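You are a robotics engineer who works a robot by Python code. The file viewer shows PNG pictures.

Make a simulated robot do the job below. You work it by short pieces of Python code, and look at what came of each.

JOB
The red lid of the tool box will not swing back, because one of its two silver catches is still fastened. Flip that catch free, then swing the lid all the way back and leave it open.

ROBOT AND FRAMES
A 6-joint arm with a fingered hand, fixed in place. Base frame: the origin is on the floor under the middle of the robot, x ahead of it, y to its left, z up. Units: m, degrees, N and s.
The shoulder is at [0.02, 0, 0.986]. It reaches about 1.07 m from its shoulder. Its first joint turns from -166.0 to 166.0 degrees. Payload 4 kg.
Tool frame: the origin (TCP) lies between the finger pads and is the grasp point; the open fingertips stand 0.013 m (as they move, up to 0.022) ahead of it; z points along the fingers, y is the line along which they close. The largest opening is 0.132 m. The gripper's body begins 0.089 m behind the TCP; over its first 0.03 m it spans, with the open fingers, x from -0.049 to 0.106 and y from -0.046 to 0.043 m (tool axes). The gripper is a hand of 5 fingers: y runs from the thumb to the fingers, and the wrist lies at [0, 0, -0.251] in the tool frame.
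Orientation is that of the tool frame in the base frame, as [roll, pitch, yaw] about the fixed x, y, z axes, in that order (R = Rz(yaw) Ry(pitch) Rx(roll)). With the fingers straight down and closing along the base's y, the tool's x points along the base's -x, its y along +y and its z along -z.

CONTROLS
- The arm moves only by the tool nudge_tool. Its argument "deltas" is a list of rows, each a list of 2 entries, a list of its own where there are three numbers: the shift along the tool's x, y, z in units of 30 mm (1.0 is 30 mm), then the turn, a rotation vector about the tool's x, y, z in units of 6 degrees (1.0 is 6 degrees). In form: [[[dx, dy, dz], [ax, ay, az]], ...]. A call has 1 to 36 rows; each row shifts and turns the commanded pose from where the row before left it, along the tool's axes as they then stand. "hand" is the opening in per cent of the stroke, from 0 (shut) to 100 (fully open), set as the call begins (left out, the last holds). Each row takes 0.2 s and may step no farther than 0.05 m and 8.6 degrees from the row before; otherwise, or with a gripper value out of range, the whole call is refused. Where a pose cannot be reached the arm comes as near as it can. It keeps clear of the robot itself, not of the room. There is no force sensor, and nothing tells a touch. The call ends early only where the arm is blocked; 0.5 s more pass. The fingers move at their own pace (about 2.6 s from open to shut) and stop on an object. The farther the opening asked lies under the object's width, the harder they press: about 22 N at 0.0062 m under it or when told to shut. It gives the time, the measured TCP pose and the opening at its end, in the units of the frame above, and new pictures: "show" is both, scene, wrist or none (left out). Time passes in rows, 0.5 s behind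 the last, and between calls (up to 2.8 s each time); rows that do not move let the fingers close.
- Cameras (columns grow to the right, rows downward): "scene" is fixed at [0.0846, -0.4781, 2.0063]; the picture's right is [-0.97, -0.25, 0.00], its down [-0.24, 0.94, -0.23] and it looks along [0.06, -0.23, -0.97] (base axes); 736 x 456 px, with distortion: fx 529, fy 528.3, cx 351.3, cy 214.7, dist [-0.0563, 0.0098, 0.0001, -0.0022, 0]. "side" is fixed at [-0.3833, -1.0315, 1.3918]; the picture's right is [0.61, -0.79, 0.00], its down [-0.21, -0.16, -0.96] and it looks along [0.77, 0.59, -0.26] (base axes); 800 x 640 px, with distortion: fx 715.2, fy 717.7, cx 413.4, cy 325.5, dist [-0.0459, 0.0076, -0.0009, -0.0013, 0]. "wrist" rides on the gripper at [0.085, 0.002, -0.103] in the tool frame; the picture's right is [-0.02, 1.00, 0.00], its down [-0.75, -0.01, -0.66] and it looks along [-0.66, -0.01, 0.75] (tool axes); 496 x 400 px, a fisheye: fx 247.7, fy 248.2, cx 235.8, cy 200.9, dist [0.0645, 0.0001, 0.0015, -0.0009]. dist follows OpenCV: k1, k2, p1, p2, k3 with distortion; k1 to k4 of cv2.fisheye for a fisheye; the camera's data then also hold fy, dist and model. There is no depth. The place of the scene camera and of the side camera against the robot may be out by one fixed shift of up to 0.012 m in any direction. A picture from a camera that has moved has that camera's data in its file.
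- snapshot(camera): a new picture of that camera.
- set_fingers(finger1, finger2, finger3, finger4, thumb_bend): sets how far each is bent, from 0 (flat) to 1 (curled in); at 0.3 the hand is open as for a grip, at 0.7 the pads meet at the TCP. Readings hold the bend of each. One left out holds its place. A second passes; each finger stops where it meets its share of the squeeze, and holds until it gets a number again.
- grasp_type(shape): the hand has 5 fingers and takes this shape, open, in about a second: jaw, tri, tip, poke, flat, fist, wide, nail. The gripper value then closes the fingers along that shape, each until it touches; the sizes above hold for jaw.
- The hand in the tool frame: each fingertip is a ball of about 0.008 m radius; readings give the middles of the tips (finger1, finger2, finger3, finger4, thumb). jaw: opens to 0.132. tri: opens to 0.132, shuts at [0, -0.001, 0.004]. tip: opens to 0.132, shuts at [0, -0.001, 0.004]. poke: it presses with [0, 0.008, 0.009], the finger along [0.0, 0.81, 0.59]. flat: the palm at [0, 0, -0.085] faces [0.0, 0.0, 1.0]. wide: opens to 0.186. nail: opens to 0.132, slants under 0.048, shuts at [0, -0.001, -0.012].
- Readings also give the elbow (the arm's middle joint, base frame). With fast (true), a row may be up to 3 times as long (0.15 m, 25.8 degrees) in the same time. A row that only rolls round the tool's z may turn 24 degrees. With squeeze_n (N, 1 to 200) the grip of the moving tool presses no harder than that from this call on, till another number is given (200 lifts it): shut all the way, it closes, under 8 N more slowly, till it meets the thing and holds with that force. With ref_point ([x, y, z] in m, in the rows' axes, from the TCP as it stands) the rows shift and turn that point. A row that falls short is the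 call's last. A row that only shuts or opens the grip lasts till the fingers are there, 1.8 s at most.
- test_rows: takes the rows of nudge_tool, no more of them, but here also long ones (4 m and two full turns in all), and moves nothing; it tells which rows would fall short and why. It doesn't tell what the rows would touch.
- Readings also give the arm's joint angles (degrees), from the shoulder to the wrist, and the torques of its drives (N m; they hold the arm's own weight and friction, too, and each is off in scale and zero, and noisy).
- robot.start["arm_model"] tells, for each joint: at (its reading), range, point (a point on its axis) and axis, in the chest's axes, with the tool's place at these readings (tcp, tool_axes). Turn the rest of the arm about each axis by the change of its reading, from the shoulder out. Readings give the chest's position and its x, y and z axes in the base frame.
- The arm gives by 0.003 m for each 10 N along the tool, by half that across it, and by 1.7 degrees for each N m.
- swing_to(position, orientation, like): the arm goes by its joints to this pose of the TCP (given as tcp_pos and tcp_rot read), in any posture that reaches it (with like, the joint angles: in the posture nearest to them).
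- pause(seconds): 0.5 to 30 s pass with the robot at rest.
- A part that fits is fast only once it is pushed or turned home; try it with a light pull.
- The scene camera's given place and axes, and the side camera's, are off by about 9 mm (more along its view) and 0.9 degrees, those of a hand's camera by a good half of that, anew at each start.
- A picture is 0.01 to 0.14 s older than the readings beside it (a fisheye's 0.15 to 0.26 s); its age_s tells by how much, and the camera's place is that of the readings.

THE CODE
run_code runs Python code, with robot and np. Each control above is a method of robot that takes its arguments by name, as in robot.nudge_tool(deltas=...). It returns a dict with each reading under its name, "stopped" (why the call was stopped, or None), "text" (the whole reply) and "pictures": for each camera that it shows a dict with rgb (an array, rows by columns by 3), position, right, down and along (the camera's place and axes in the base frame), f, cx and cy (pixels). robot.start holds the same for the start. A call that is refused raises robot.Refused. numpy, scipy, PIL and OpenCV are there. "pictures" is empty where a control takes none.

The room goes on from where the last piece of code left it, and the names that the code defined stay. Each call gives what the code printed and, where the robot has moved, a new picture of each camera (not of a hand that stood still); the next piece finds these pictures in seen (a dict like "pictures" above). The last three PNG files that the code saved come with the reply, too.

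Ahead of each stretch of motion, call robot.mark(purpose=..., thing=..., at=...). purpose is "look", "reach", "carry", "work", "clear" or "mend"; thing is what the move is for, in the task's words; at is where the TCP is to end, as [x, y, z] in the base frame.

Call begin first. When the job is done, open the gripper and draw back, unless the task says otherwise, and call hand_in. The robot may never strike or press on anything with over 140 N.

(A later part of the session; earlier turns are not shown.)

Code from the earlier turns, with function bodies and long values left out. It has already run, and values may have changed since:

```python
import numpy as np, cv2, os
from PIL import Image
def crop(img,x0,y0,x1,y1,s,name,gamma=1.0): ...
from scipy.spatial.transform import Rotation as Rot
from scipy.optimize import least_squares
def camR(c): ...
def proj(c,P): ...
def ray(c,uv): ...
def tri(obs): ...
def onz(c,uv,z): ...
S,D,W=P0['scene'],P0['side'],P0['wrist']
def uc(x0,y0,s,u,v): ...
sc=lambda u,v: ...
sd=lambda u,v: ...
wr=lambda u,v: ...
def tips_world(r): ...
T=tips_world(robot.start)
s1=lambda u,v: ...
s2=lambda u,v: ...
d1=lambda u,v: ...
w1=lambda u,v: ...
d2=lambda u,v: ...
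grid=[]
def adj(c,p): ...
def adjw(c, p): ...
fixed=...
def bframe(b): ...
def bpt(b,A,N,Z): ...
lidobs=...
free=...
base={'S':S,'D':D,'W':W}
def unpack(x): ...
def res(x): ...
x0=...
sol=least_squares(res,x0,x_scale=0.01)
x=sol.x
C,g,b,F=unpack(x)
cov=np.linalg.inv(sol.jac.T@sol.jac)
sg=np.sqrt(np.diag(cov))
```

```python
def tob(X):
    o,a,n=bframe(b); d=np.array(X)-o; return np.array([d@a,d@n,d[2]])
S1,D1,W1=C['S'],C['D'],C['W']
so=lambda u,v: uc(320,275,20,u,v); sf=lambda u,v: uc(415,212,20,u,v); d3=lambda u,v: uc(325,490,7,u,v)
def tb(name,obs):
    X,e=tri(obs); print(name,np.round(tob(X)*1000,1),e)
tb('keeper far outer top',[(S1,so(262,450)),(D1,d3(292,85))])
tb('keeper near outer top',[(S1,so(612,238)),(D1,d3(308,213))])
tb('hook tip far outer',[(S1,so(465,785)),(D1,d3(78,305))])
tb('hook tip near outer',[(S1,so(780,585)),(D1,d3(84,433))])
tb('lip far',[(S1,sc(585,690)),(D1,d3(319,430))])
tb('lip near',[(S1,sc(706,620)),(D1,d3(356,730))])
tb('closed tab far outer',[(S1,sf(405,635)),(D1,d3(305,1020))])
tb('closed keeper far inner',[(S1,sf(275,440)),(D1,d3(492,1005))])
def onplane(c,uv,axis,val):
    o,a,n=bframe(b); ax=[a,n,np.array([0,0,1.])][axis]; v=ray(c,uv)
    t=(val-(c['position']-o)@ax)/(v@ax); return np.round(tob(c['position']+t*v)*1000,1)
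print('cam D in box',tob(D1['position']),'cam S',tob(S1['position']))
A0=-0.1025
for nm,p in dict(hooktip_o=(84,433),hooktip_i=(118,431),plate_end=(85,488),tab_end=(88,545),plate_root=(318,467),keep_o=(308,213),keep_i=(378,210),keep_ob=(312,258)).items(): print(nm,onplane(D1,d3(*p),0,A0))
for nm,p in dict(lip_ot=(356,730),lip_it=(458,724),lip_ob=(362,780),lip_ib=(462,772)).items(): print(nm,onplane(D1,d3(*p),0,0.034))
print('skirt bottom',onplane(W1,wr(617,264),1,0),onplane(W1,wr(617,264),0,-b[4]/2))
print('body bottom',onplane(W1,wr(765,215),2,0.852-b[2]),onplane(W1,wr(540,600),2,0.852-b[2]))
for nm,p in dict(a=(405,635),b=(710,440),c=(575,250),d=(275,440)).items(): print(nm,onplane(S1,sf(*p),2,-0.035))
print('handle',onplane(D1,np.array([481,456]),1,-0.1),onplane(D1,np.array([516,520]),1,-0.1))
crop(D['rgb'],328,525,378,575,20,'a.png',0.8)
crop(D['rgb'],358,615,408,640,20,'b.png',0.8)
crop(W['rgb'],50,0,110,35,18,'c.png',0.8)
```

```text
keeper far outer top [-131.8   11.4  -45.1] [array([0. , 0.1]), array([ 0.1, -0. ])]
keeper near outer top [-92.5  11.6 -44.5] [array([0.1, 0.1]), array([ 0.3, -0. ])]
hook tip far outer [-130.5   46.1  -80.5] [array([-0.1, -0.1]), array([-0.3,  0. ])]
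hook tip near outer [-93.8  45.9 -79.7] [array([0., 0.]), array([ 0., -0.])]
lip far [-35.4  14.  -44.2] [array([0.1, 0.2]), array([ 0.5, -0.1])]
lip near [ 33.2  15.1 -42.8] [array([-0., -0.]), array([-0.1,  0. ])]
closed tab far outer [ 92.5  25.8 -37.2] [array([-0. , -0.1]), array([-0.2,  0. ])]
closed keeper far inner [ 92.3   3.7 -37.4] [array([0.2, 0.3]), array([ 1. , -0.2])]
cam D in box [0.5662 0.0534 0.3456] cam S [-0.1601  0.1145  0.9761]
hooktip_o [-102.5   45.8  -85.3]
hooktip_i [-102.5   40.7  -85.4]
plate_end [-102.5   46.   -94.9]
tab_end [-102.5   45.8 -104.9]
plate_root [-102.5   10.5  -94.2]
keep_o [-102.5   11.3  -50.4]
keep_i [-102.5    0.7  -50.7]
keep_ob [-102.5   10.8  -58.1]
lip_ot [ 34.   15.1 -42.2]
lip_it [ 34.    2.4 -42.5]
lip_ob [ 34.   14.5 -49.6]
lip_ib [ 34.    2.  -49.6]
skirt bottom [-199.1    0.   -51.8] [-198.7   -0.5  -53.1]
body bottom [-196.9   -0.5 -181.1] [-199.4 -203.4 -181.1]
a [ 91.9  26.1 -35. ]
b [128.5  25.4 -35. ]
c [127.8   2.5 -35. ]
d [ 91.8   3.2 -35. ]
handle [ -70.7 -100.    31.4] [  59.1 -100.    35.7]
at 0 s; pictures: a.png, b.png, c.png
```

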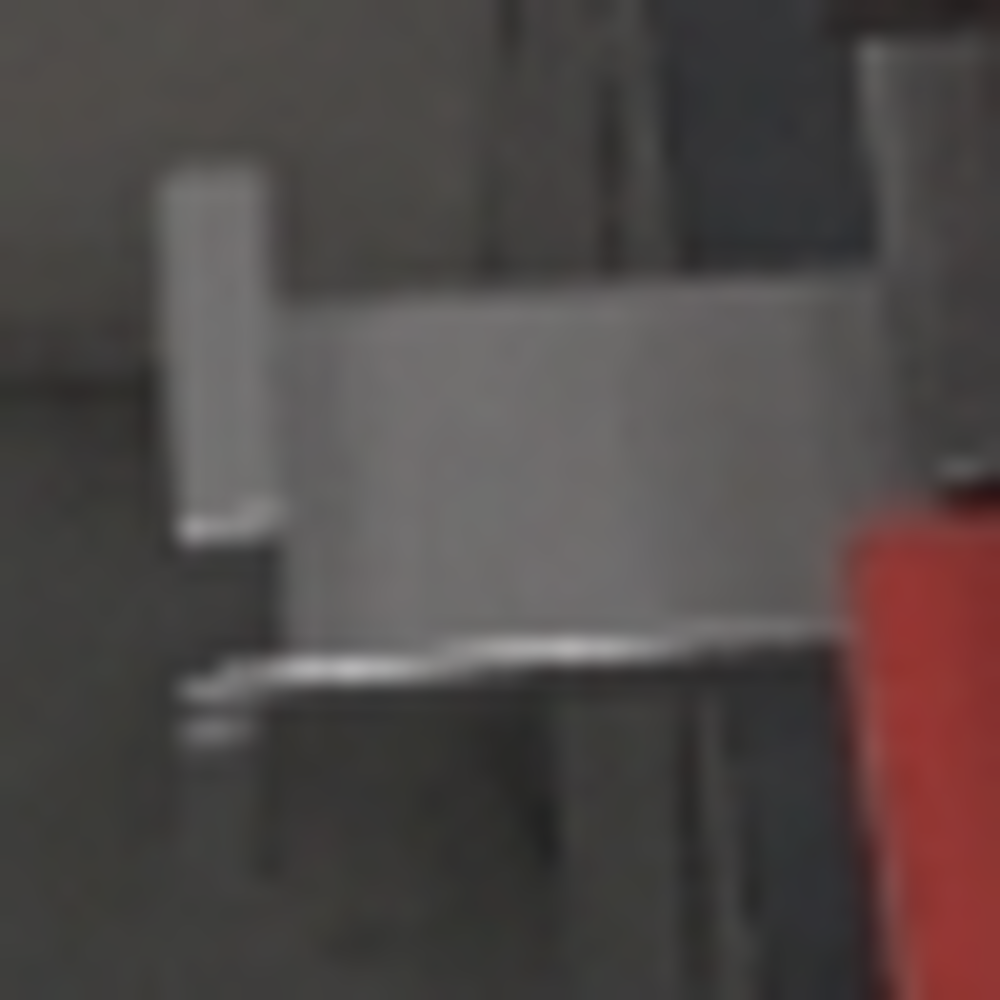

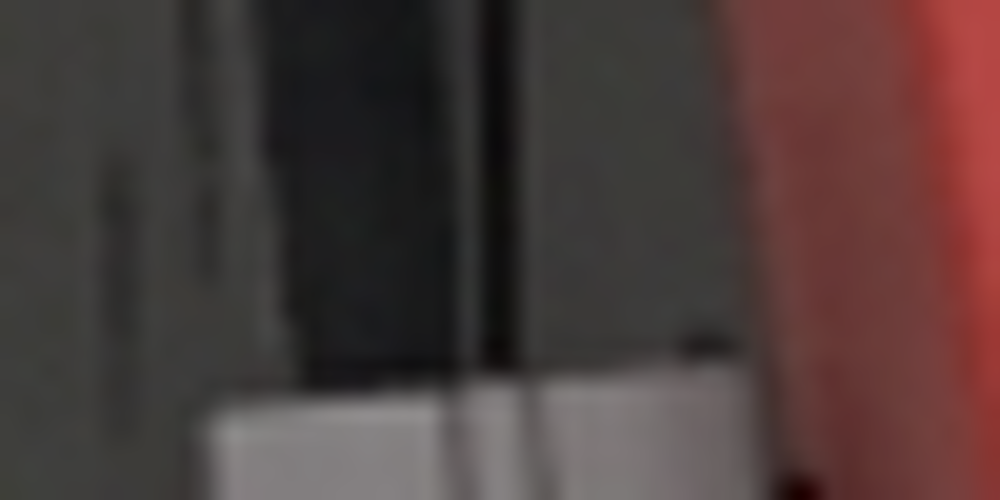

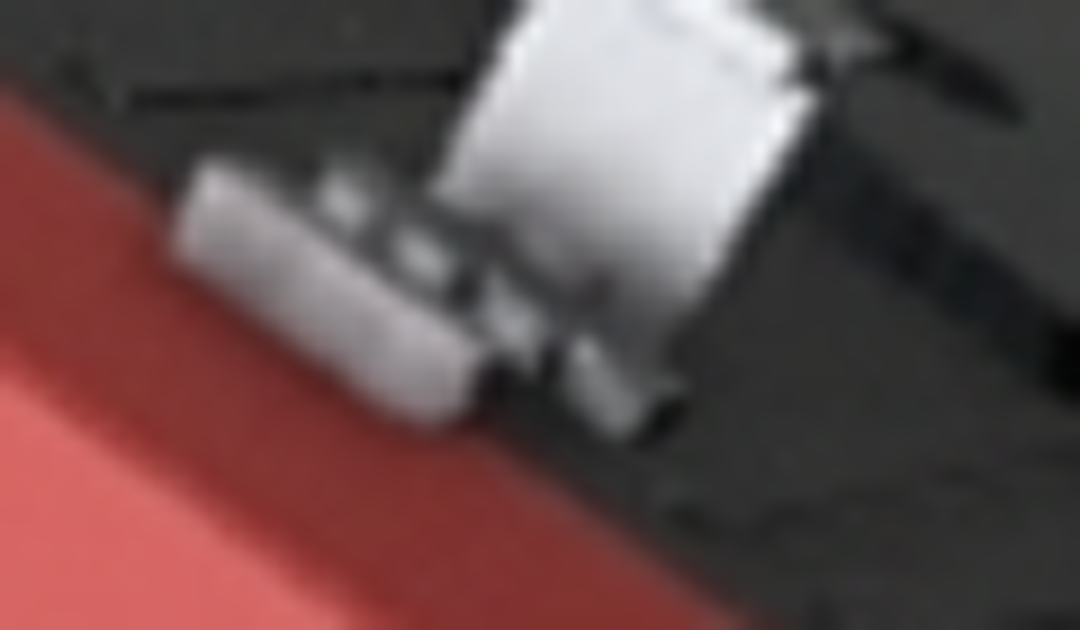

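```python
AM=robot.start['arm_model']; chest=np.array(robot.start['chest position'])
q0=np.array(AM['at']); QR=np.array(AM['range'])
def fk(q):
    M=np.eye(4)
    for i in range(7):
        ax=np.array(AM['axis'][i],float)
        if np.linalg.norm(ax)<.5: continue
        R=Rot.from_rotvec(ax/np.linalg.norm(ax)*np.radians(q[i]-q0[i])).as_matrix(); p=np.array(AM['point'][i])
        H=np.eye(4); H[:3,:3]=R; H[:3,3]=p-R@p; M=M@H
    return M[:3,:3]@np.array(AM['tcp'])+M[:3,3]+chest, M[:3,:3]@np.array(AM['tool_axes']).T
idx=[0,1,3,4,5,6]
def ik(p,R,qi):
    def f(z):
        q=np.zeros(7); q[idx]=z; pp,RR=fk(q); return np.r_[(pp-p)*1000,np.degrees(Rot.from_matrix(RR@R.T).as_rotvec())*3]
    s=least_squares(f,np.clip(np.array(qi)[idx],QR[idx,0]+.01,QR[idx,1]-.01),bounds=(QR[idx,0],QR[idx,1])); q=np.zeros(7); q[idx]=s.x; return q,np.linalg.norm(s.fun)
def handR(phi):
    o,a,n=bframe(b); Z=np.array([0,0,1.]); f=np.radians(phi)
    z=-n*np.cos(f)-Z*np.sin(f); x=-a; return np.c_[x,np.cross(z,x),z]
def pose_for(ANZ,phi,tip):
    R=handR(phi); return bpt(b,*(np.array(ANZ)/1000))-R@np.array(tip),R
def rows_from(p,R,poses):
    rows=[]
    for pp,RR in poses:
        rows.append([(R.T@(pp-p)/0.03).tolist(),(np.degrees(Rot.from_matrix(R.T@RR).as_rotvec())/6).tolist()]); p,R=pp,RR
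    return rows
def rstat(rows):
    a=np.array(rows); return len(rows),np.round(np.linalg.norm(a[:,0],axis=1)*30,1),np.round(np.linalg.norm(a[:,1],axis=1)*6,1)
def rpose(r): return np.array(r['tcp_pos']),Rot.from_euler('xyz',r['tcp_rot'],degrees=True).as_matrix()
q=q0
for nm,ANZ,phi,tip in [('pre',(110,24,8),60,(0,.036,.013)),('end',(110,54,-80),60,(0,.036,.013)),('lip',(0,10,-62),15,(0,-.058,.01))]:
    q,e=ik(*pose_for(ANZ,phi,tip),q); print(nm,np.round(q,1),round(e,2))
def lidpt(th,xp,zp,H=(-200,-52)):
    t=np.radians(th); return H[0]+xp*np.cos(t)-zp*np.sin(t),H[1]+xp*np.sin(t)+zp*np.cos(t)
for th in (30,60,75,90,100,110,120,130):
    out=[]
    for phi in (20,30,35,40,45,50,55):
        qq,e=ik(*pose_for((0,*lidpt(th,209,19)),phi,(0,.015,.008)),q); out.append((phi,round(qq[3]),round(e)))
    print(th,out)
# finger joints seen in the side picture
p0,R0=rpose(robot.start)
def ontool(c,uv,xv,p,R):
    v=R.T@ray(c,uv); o=R.T@(c['position']-p); return np.round((o+v*(xv-o[0])/v[0])*1000,1)
for nm,uv,xv in [('f1 base',(277,432),.035),('f1 pip',(200,597),.045),('f1 dip',(183,722),.044),('f1 tip',(205,803),.035),('th base',(545,430),0),('th pip',(584,598),.011),('th dip',(633,722),.010),('th tip',(682,808),0)]:
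    print(nm,ontool(D1,d2(*uv),xv,p0,R0))
```

```text
pre [111.3  36.2   0.   73.6 -43.4  48.3 -27.8] 0.0
end [113.1  37.6   0.   86.1 -36.1  38.1 -40.8] 0.0
lip [114.7  35.7   0.  111.  -66.1  -8.  -52.3] 0.0
30 [(20, 104, 0), (30, 99, 0), (35, 96, 0), (40, 93, 0), (45, 90, 0), (50, 86, 0), (55, 82, 0)]
60 [(20, 88, 0), (30, 82, 0), (35, 77, 0), (40, 73, 0), (45, 68, 0), (50, 61, 0), (55, 53, 0)]
75 [(20, 79, 0), (30, 71, 0), (35, 66, 0), (40, 60, 0), (45, 52, 0), (50, 37, 0), (55, 32, 8)]
90 [(20, 69, 0), (30, 60, 0), (35, 53, 0), (40, 43, 0), (45, 26, 3), (50, 27, 12), (55, 27, 21)]
100 [(20, 62, 0), (30, 51, 0), (35, 42, 0), (40, 23, 2), (45, 24, 11), (50, 24, 20), (55, 24, 29)]
110 [(20, 55, 0), (30, 42, 0), (35, 25, 0), (40, 21, 8), (45, 21, 17), (50, 21, 26), (55, 21, 36)]
120 [(20, 49, 0), (30, 31, 0), (35, 19, 6), (40, 19, 14), (45, 19, 23), (50, 19, 32), (55, 18, 41)]
130 [(20, 42, 0), (30, 17, 2), (35, 17, 11), (40, 17, 19), (45, 17, 28), (50, 17, 37), (55, 17, 46)]
f1 base [ 35.   32.7 -88.2]
f1 pip [ 45.   55.8 -47.7]
f1 dip [ 44.   68.2 -16. ]
f1 tip [35.  73.4  5.3]
th base [  0.  -29.4 -87.9]
th pip [ 11.  -53.3 -46.6]
th dip [ 10.  -68.  -16.8]
th tip [  0.  -73.8   4.3]
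at 0 s; pictures: none, as the robot has not moved
```

```python
cmd=[p0.copy(),R0.copy()]
TIP1=np.array([0,0.038,0.013])
pA,RA=pose_for((110,24,0),60,TIP1)
qA,e=ik(pA,RA,q0)
def ease(n,ramp=0.3):
    t=(np.arange(n)+.5)/n; v=np.minimum(1,np.minimum(t,1-t)/ramp); v=np.sin(v*np.pi/2); return np.cumsum(v)/v.sum()
# a curve that ends coming down from above the catch
from scipy.spatial.transform import Slerp
o,a_,n_=bframe(b)
ctrl=[p0,p0+np.array([-0.10,-0.12,-0.01]),pA+np.array([0,0,0.15])+0.05*n_,pA]
def bez(c,t):
    c=[np.array(k,float) for k in c]
    while len(c)>1: c=[(1-t)*c[i]+t*c[i+1] for i in range(len(c)-1)]
    return c[0]
def path_R(R_a,R_b,s): return Slerp([0,1],Rot.from_matrix([R_a,R_b]))(np.clip(s,0,1)).as_matrix()
ss=ease(24,0.25)
poses=[(bez(ctrl,s),path_R(R0,RA,s)) for s in ss]
rows=rows_from(*cmd,poses); print(rstat(rows))
q=q0
for p,R in poses[1::2]:
    q,e=ik(p,R,q); print(np.round(tob(p)*1000),np.round(tob(p+R@np.array([0,.074,.013]))*1000),np.round(q),round(e,1))
print(robot.test_rows(deltas=rows)['text'])
```

```text
(24, array([ 3.1,  9.6, 16.2, 22.8, 28.8, 33.1, 35.4, 37. , 38.1, 38.9, 39.1, 39. , 38.5, 37.6, 36.3, 34.6, 32.8, 30.7, 28.3, 24.6, 20. , 14.9,  9.2,  3.1]), array([0.9, 2.7, 4.2, 5.5, 6.4, 6.9, 7. , 7. , 7. , 7. , 7. , 7. , 7. , 7. , 7. , 7. , 7. , 7. , 6.9, 6.4, 5.5, 4.2, 2.7, 0.9]))
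[-404.  129.  309.] [-459.  178.  296.] [  51.    0.    0.   71.    3.  109. -140.] 0.0
[-365.  126.  303.] [-429.  166.  292.] [  57.    1.    0.   71.   12.  107. -145.] 0.0
[-305.  123.  288.] [-376.  147.  281.] [  64.    3.    0.   71.   27.  106. -155.] 0.0
[-237.  119.  266.] [-311.  126.  263.] [  72.    8.    0.   69.   46.  105. -167.] 0.0
[-165.  115.  237.] [-239.  104.  239.] [  80.   15.    0.   64.   56.  106. -172.] 5.0
[-95. 110. 204.] [-164.   83.  210.] [  87.   23.    0.   57.   64.  108. -172.] 10.1
[-29. 104. 165.] [-90.  62. 177.] [  92.   31.    0.   50.   72.  110. -172.] 11.2
[ 27.  97. 124.] [-21.  42. 140.] [  96.   40.    0.   42.   82.  112. -172.] 9.1
[72. 88. 80.] [ 39.  24. 100.] [  98.   48.    0.   33.   84.  114. -164.] 14.4
[100.  77.  36.] [83.  7. 60.] [  99.   55.    0.   25.   84.  115. -151.] 23.5
[109.  67.   4.] [105.  -3.  29.] [  99.   59.    0.   20.   84.  114. -141.] 32.4
[110.  63.  -8.] [110.  -7.  18.] [  99.   61.    0.   19.   84.  114. -138.] 36.3
would fall short: row 10, 11, 13, 18, 19, 20, 21, 22, 23 (row 10: joint 6 at its end (1 is at the shoulder); short by 0.029 m and 5.0 degrees; another posture of the arm reaches the last pose)
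fingertips at the last pose, as now bent (base frame): [[0.004, -0.718, 1.059], [-0.012, -0.735, 1.059], [-0.029, -0.752, 1.059], [-0.045, -0.768, 1.059], [-0.113, -0.65, 0.986]]
at 0 s; pictures: scene, wrist, side
```

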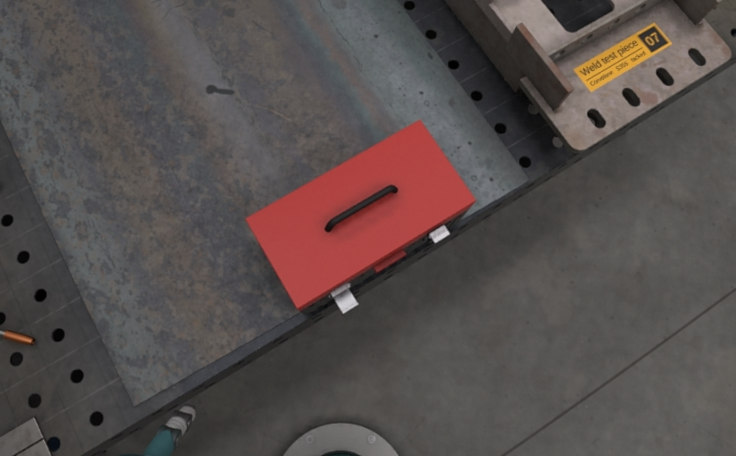

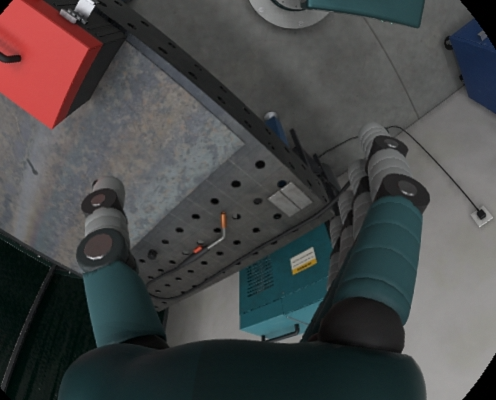

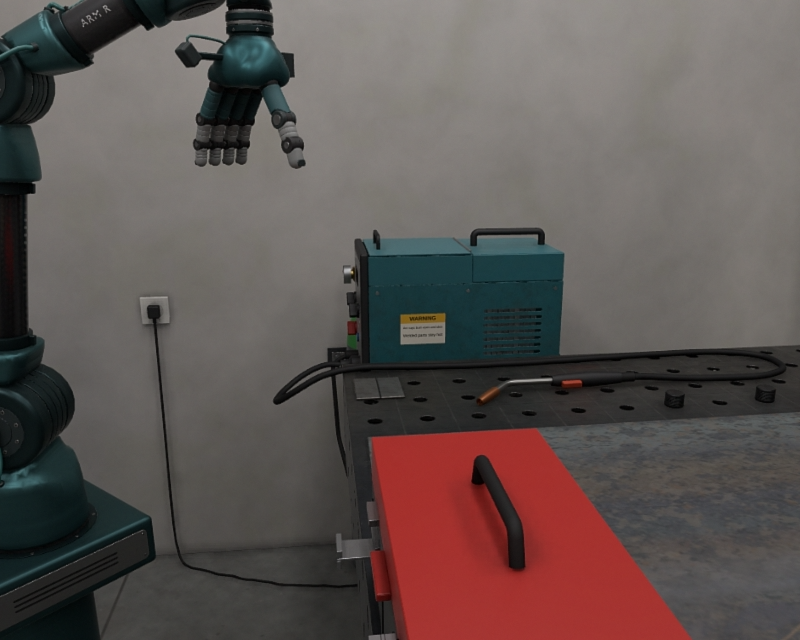

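```python
pB,RB=pose_for((110,45,75),60,TIP1); qB,e=ik(pB,RB,qA)
qm=q0+np.array([12,0,0,2,0,-35,12.])
ctrlq=[q0,qm,qA+(qB-qA)*2.0,qA]
ss=ease(24,0.25)
Q=[bez(ctrlq,s) for s in ss]
poses=[fk(q) for q in Q]
pf,Rf=fk(q0); 
poses[-1]=(pA,RA)
rows=rows_from(*cmd,poses); print(rstat(rows))
for q,(p,R) in list(zip(Q,poses))[1::2]:
    print(np.round(tob(p)*1000),np.round(tob(p+R@np.array([0,.04,.013]))*1000),np.round(q))
print(robot.test_rows(deltas=rows)['text'])
```

```text
(24, array([ 4.4, 10.4, 17.6, 24.9, 31.5, 36.3, 38.8, 40.6, 42. , 43.2, 44. , 44.3, 44.1, 43.2, 41.7, 39.4, 36.6, 33.2, 29.6, 24.9, 19.9, 14.8,  9.3,  3.2]), array([0.8, 2.4, 4. , 5.5, 6.8, 7.8, 8.3, 8.7, 9. , 9.2, 9.4, 9.4, 9.4, 9.2, 8.8, 8.3, 7.6, 6.7, 5.5, 3.9, 2.2, 0.9, 0.2, 0.1]))
[-408.  118.  309.] [-437.  145.  294.] [  50.    0.    0.   71.   -0.  106. -138.]
[-380.   86.  306.] [-412.  107.  289.] [  54.    1.    0.   71.   -2.  100. -133.]
[-328.   44.  300.] [-363.   55.  280.] [  61.    3.    0.   70.   -7.   91. -121.]
[-258.    8.  285.] [-296.    7.  267.] [  69.    7.    0.   69.  -14.   84. -106.]
[-180.  -13.  261.] [-217.  -26.  247.] [ 78.  12.   0.  67. -22.  77. -88.]
[-99. -16. 226.] [-132.  -40.  217.] [ 87.  17.   0.  66. -31.  71. -70.]
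[-25.  -1. 182.] [-51. -35. 180.] [ 96.  23.   0.  65. -39.  66. -53.]
[ 36.  23. 134.] [ 19. -15. 137.] [103.  27.   0.  66. -45.  61. -39.]
[78. 48. 85.] [70.  7. 92.] [109.  32.   0.  67. -48.  56. -29.]
[103.  62.  39.] [100.  21.  47.] [111.  35.   0.  70. -47.  52. -26.]
[110.  64.   5.] [110.  23.  14.] [112.  36.   0.  74. -44.  48. -28.]
[110.  63.  -8.] [110.  22.   1.] [111.  36.   0.  75. -42.  47. -29.]
every row is in reach
fingertips at the last pose, as now bent (base frame): [[0.004, -0.719, 1.059], [-0.012, -0.735, 1.059], [-0.029, -0.752, 1.059], [-0.045, -0.768, 1.059], [-0.113, -0.651, 0.986]]
at 0 s; pictures: scene, wrist, side
```

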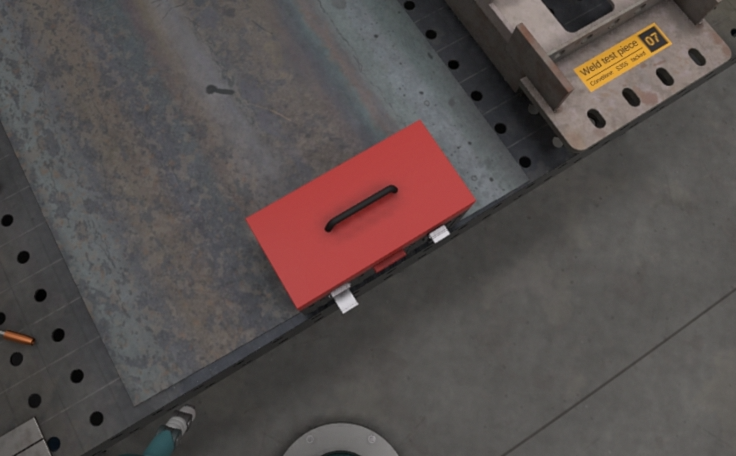

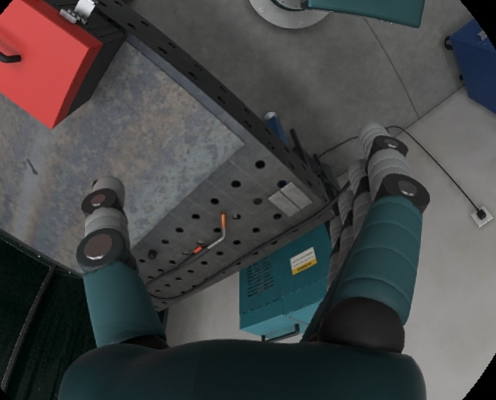

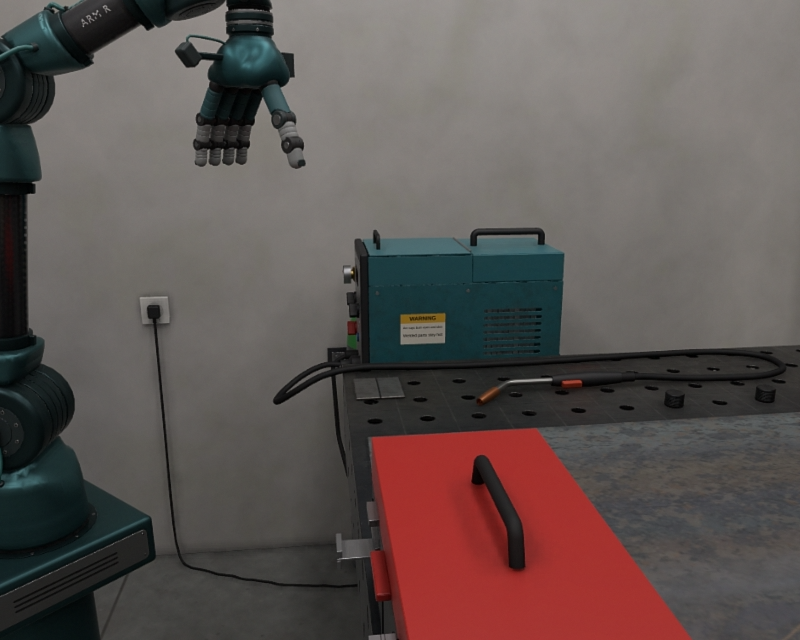

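```python
log=[]
def go(poses,**kw):
    global cmd,last
    rows=rows_from(*cmd,poses)
    r=robot.nudge_tool(deltas=rows,**kw); last=r; log.append(r)
    cmd=[poses[-1][0].copy(),poses[-1][1].copy()]
    p,R=rpose(r)
    print(r['text']); print('stopped',r['stopped'],'err mm (box axes)',np.round((tob(p)-tob(cmd[0]))*1000,1),'deg',np.round(np.degrees(Rot.from_matrix(cmd[1].T@R).as_rotvec()),2))
    print('tips in box',np.round(np.array([tob(t) for t in tips_world(r)])*1000,1))
    return r
ss=ease(28,0.25)
Q=[bez(ctrlq,s) for s in ss]
poses=[fk(q) for q in Q]; poses[-1]=(pA,RA)
rows=rows_from(*cmd,poses); print(rstat(rows))
t=robot.test_rows(deltas=rows)['text']; print(t)
assert t.startswith('every row')
robot.mark(purpose='reach',thing='the fastened silver catch',at=pA.tolist())
r=go(poses,hand=45)
```

```text
(28, array([ 3.5,  7.6, 12.9, 18.3, 23.5, 28. , 31.3, 33.1, 34.5, 35.6, 36.6, 37.3, 37.8, 38. , 37.8, 37.3, 36.3, 34.8, 33. , 30.8, 28.3, 25.6, 22.2, 18.6, 14.9,
       11.1,  6.9,  2.4]), array([0.6, 1.8, 3. , 4.1, 5.2, 6.1, 6.8, 7.1, 7.4, 7.6, 7.8, 8. , 8. , 8.1, 8. , 7.9, 7.7, 7.4, 6.9, 6.4, 5.7, 4.8, 3.6, 2.4, 1.3, 0.5, 0.1, 0.1]))
every row is in reach
fingertips at the last pose, as now bent (base frame): [[0.005, -0.719, 1.059], [-0.011, -0.735, 1.059], [-0.028, -0.752, 1.059], [-0.045, -0.768, 1.059], [-0.112, -0.651, 0.986]]
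clock: 6.0
tcp_pos: [-0.0656, -0.6949, 1.025]
tcp_rot: [150.2, -0.1, 45.2]
width: 0.0594
shape: jaw
bend: [0.52, 0.52, 0.52, 0.52, 0.52]
fingertips: [[0.0349, 0.0365, 0.0048], [0.0119, 0.0374, 0.0047], [-0.0123, 0.0382, 0.0049], [-0.0347, 0.0376, 0.0049], [0.0, -0.04, 0.0032]]
joint angles: [111.3, 36.5, 0.0, 74.9, -42.5, 47.3, -29.3]
joint torques: [0.27, -26.92, -0.42, -5.96, -0.38, -0.62, -0.1]
elbow: [-0.0912, -0.2837, 1.3284]
joints allow a turn about the tool's z of: [200.0, -140.0]
chest position: [0.0002, -0.0007, 0.9841]
chest axes: [[1.0, 0.0, 0.0], [0.0, 1.0, 0.0], [0.0, 0.0, 1.0]]
stopped None err mm (box axes) [-1.4 -0.4 -0.4] deg [ 0.2   0.23 -0.19]
tips in box [[ 73.6  29.1   5.9]
 [ 96.6  28.2   6.4]
 [120.8  27.3   6.6]
 [143.2  27.7   6.2]
 [108.8  96.1 -30.8]]
at 6 s; pictures: scene, wrist, side
```

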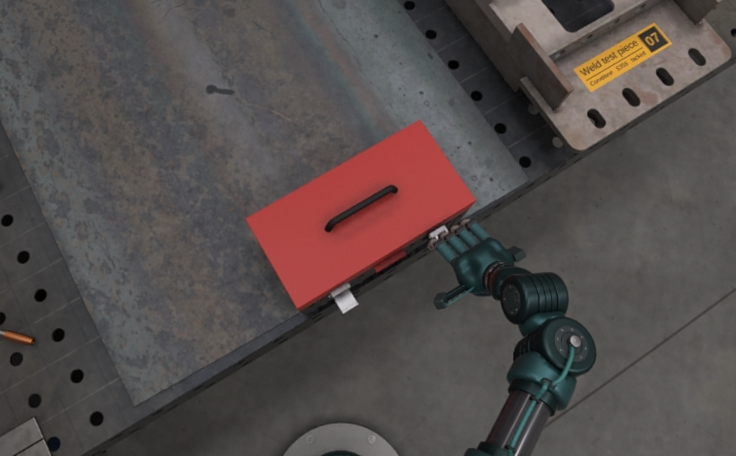

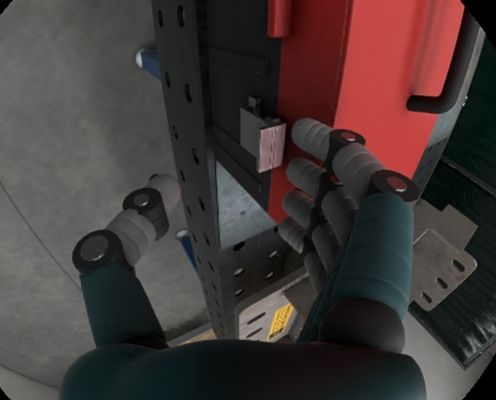

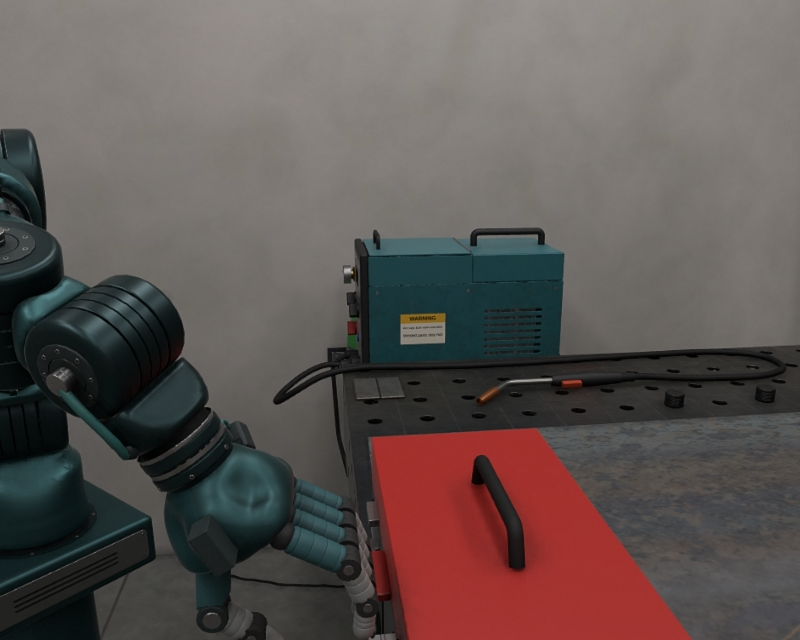

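```python
def overlay(c,x0,y0,x1,y1,s,name,lines=(),pts=(),balls=(),gamma=0.7):
    a=c['rgb'][y0:y1,x0:x1]; a=(255*(a/255.)**gamma).astype(np.uint8); a=cv2.resize(a,None,fx=s,fy=s,interpolation=cv2.INTER_CUBIC).copy()
    f=lambda X: ((proj(c,X)-[x0,y0]+.5)*s-.5)
    for L in lines:
        L=np.array(L); X=np.vstack([np.linspace(L[i],L[i+1],12) for i in range(len(L)-1)])
        cv2.polylines(a,[np.round(f(X)).astype(np.int32)],False,(0,255,0),1,cv2.LINE_AA)
    for X in pts: cv2.drawMarker(a,tuple(int(v) for v in np.round(f(X)[0])),(255,255,0),cv2.MARKER_CROSS,9,1)
    for X in balls:
        u=f(X)[0]; rr=np.linalg.norm(f(X+0.008*np.array(c['right']))[0]-u); cv2.circle(a,tuple(int(v) for v in np.round(u)),int(rr),(0,255,255),1,cv2.LINE_AA)
    Image.fromarray(a).save(name)
B=lambda A,N,Z: bpt(b,A/1000,N/1000,Z/1000)
def model():
    h=b[4]*500; d=b[5]*1000
    return [[B(-h,0,0),B(h,0,0),B(h,-d,0),B(-h,-d,0),B(-h,0,0)],[B(h,0,0),B(h,0,-52),B(-h,0,-52)],
      [B(92,3,-37.5),B(92,26,-37.5),B(128,26,-37.5),B(128,3,-37.5),B(92,3,-37.5)],[B(-34,0,-42.5),B(-34,14.5,-42.5),B(34,14.5,-42.5),B(34,0,-42.5)],[B(34,14.5,-42.5),B(34,14.5,-50),B(34,0,-50)],[B(85,3.5,-80),B(135,3.5,-80)]]
V1={k:dict(v) for k,v in seen.items()}; r1=last
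def cams(V,x):
    return adj(V['scene'],x[0:6]+np.r_[x[18:21],0,0,0]),adj(V['side'],x[6:12]+np.r_[x[18:21],0,0,0]),adjw(V['wrist'],x[12:18])
cs,cd,cw=cams(V1,x); T1=tips_world(r1)
overlay(cw,220,0,380,260,5,'a.png',model(),balls=T1)
overlay(cd,270,480,420,640,6,'b.png',model(),balls=T1)
crop(cw['rgb'],225,85,305,185,11,'c.png',0.7)
```

```text
at 6 s; pictures: a.png, b.png, c.png
```

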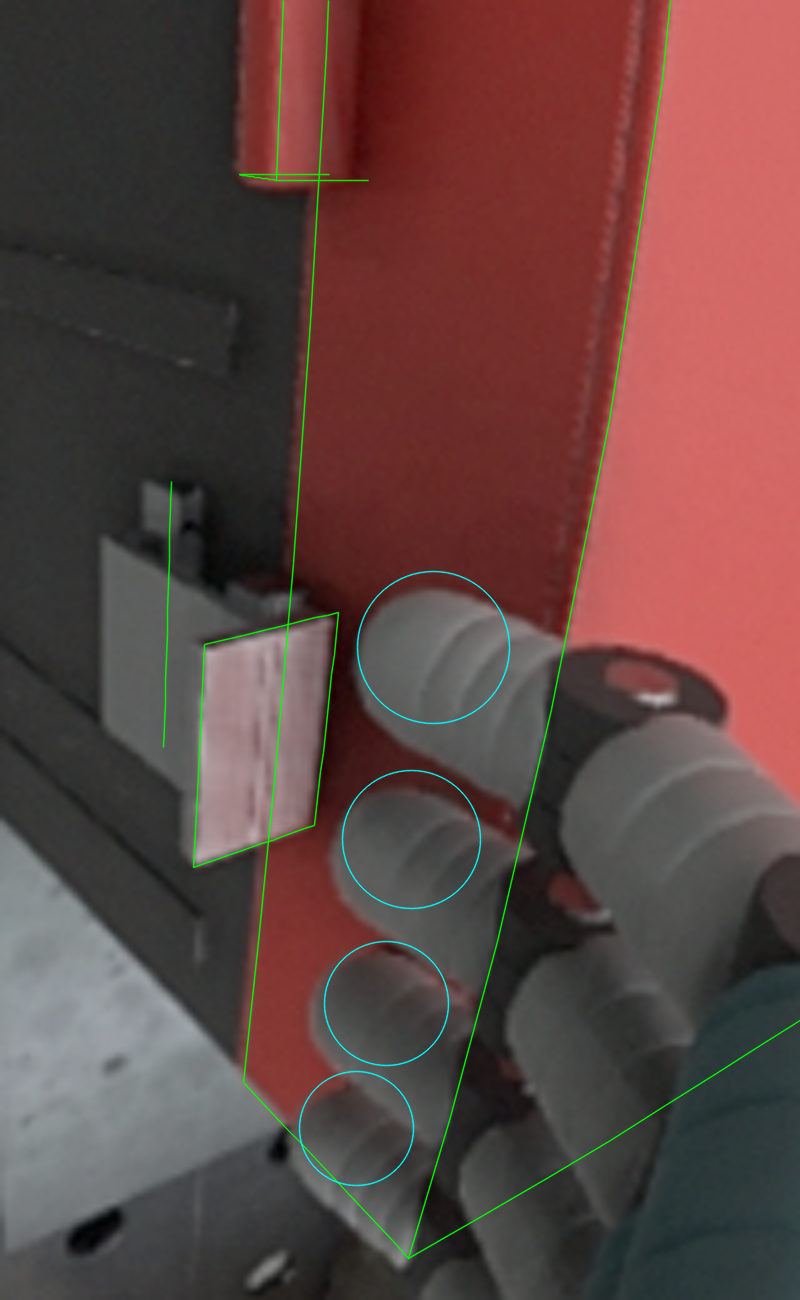

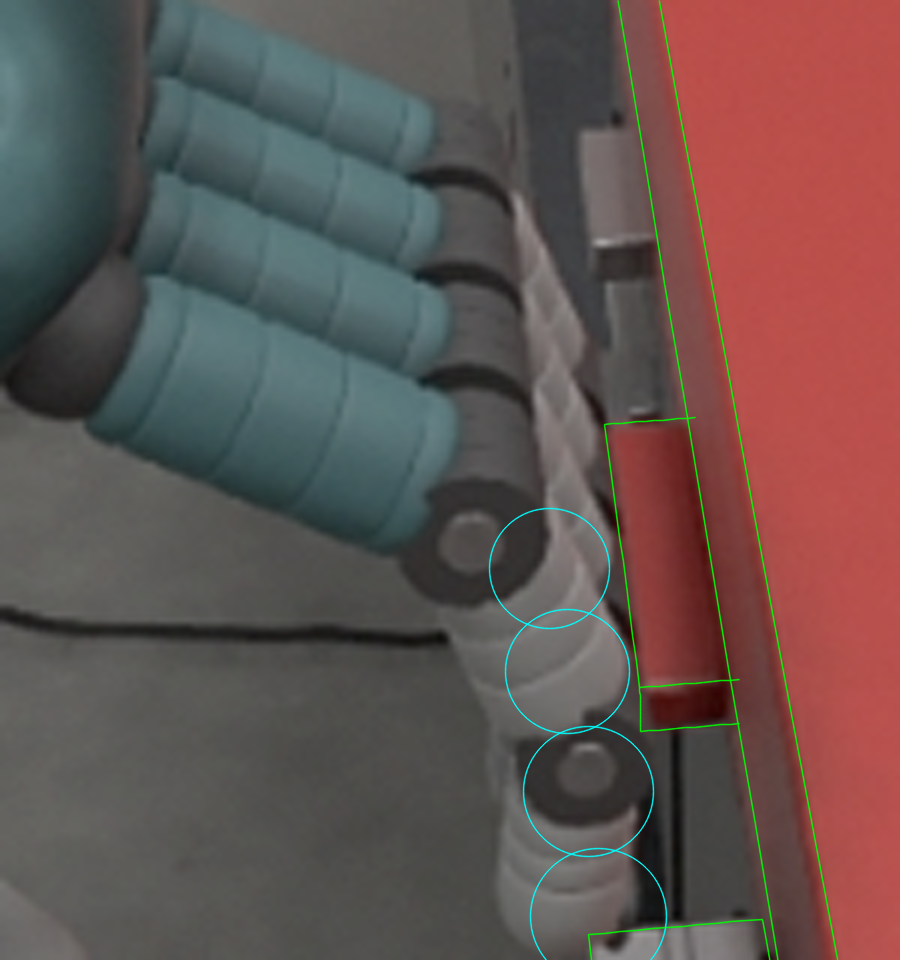

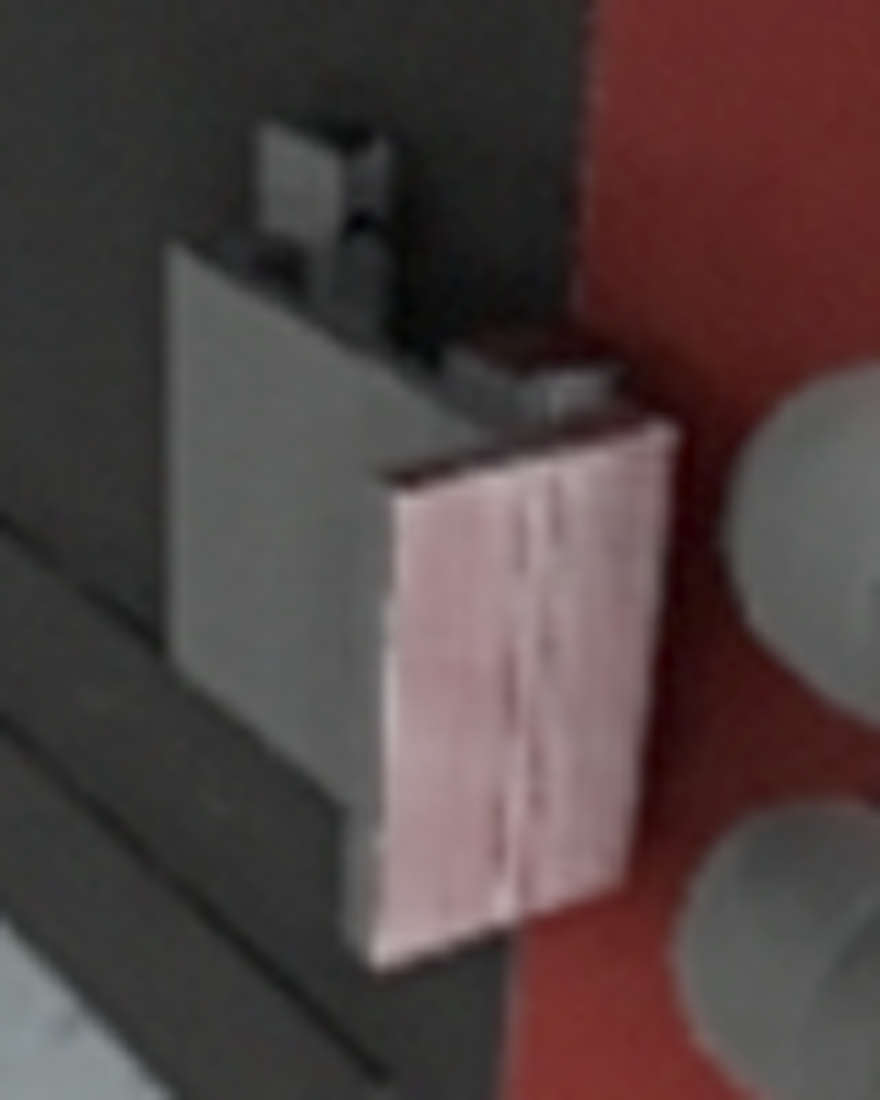

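```python
# tool pose at picture time, from the hand camera's pose
Rtc=R0.T@camR(W).T; ptc=R0.T@(W['position']-p0)
def toolpose(w):
    R=camR(w).T@Rtc.T; return w['position']-R@ptc,R
pv,Rv=toolpose(V1['wrist']); print(ptc,pv,rpose(r1)[0],cmd[0],np.degrees(Rot.from_matrix(cmd[1].T@Rv).as_rotvec()))
print({k:v for k,v in V1['wrist'].items() if k!='rgb'})
crop(V1['side']['rgb'],325,540,405,640,10,'a.png',0.7)
crop(V1['side']['rgb'],170,560,300,640,8,'b.png',0.7)
crop(V1['scene']['rgb'],405,205,525,325,8,'c.png',0.7)
```

```text
[ 0.085   0.003  -0.1055] [-0.0668 -0.6963  1.0217] [-0.0656 -0.6949  1.025 ] [-0.0669 -0.6956  1.0254] [-0.0623  0.1021 -0.1387]
{'position': array([-0.0424, -0.6006,  1.1145]), 'right': array([ 0.5981, -0.6265,  0.4997]), 'down': array([-0.7746, -0.2919,  0.5611]), 'along': array([-0.2057, -0.7227, -0.6599]), 'f': 247.7, 'cx': 235.8, 'cy': 200.9, 'fy': 248.2, 'dist': array([ 0.0645,  0.0001,  0.0015, -0.0009]), 'model': 'fisheye', 'age_s': 0.198}
at 6 s; pictures: a.png, b.png, c.png
```

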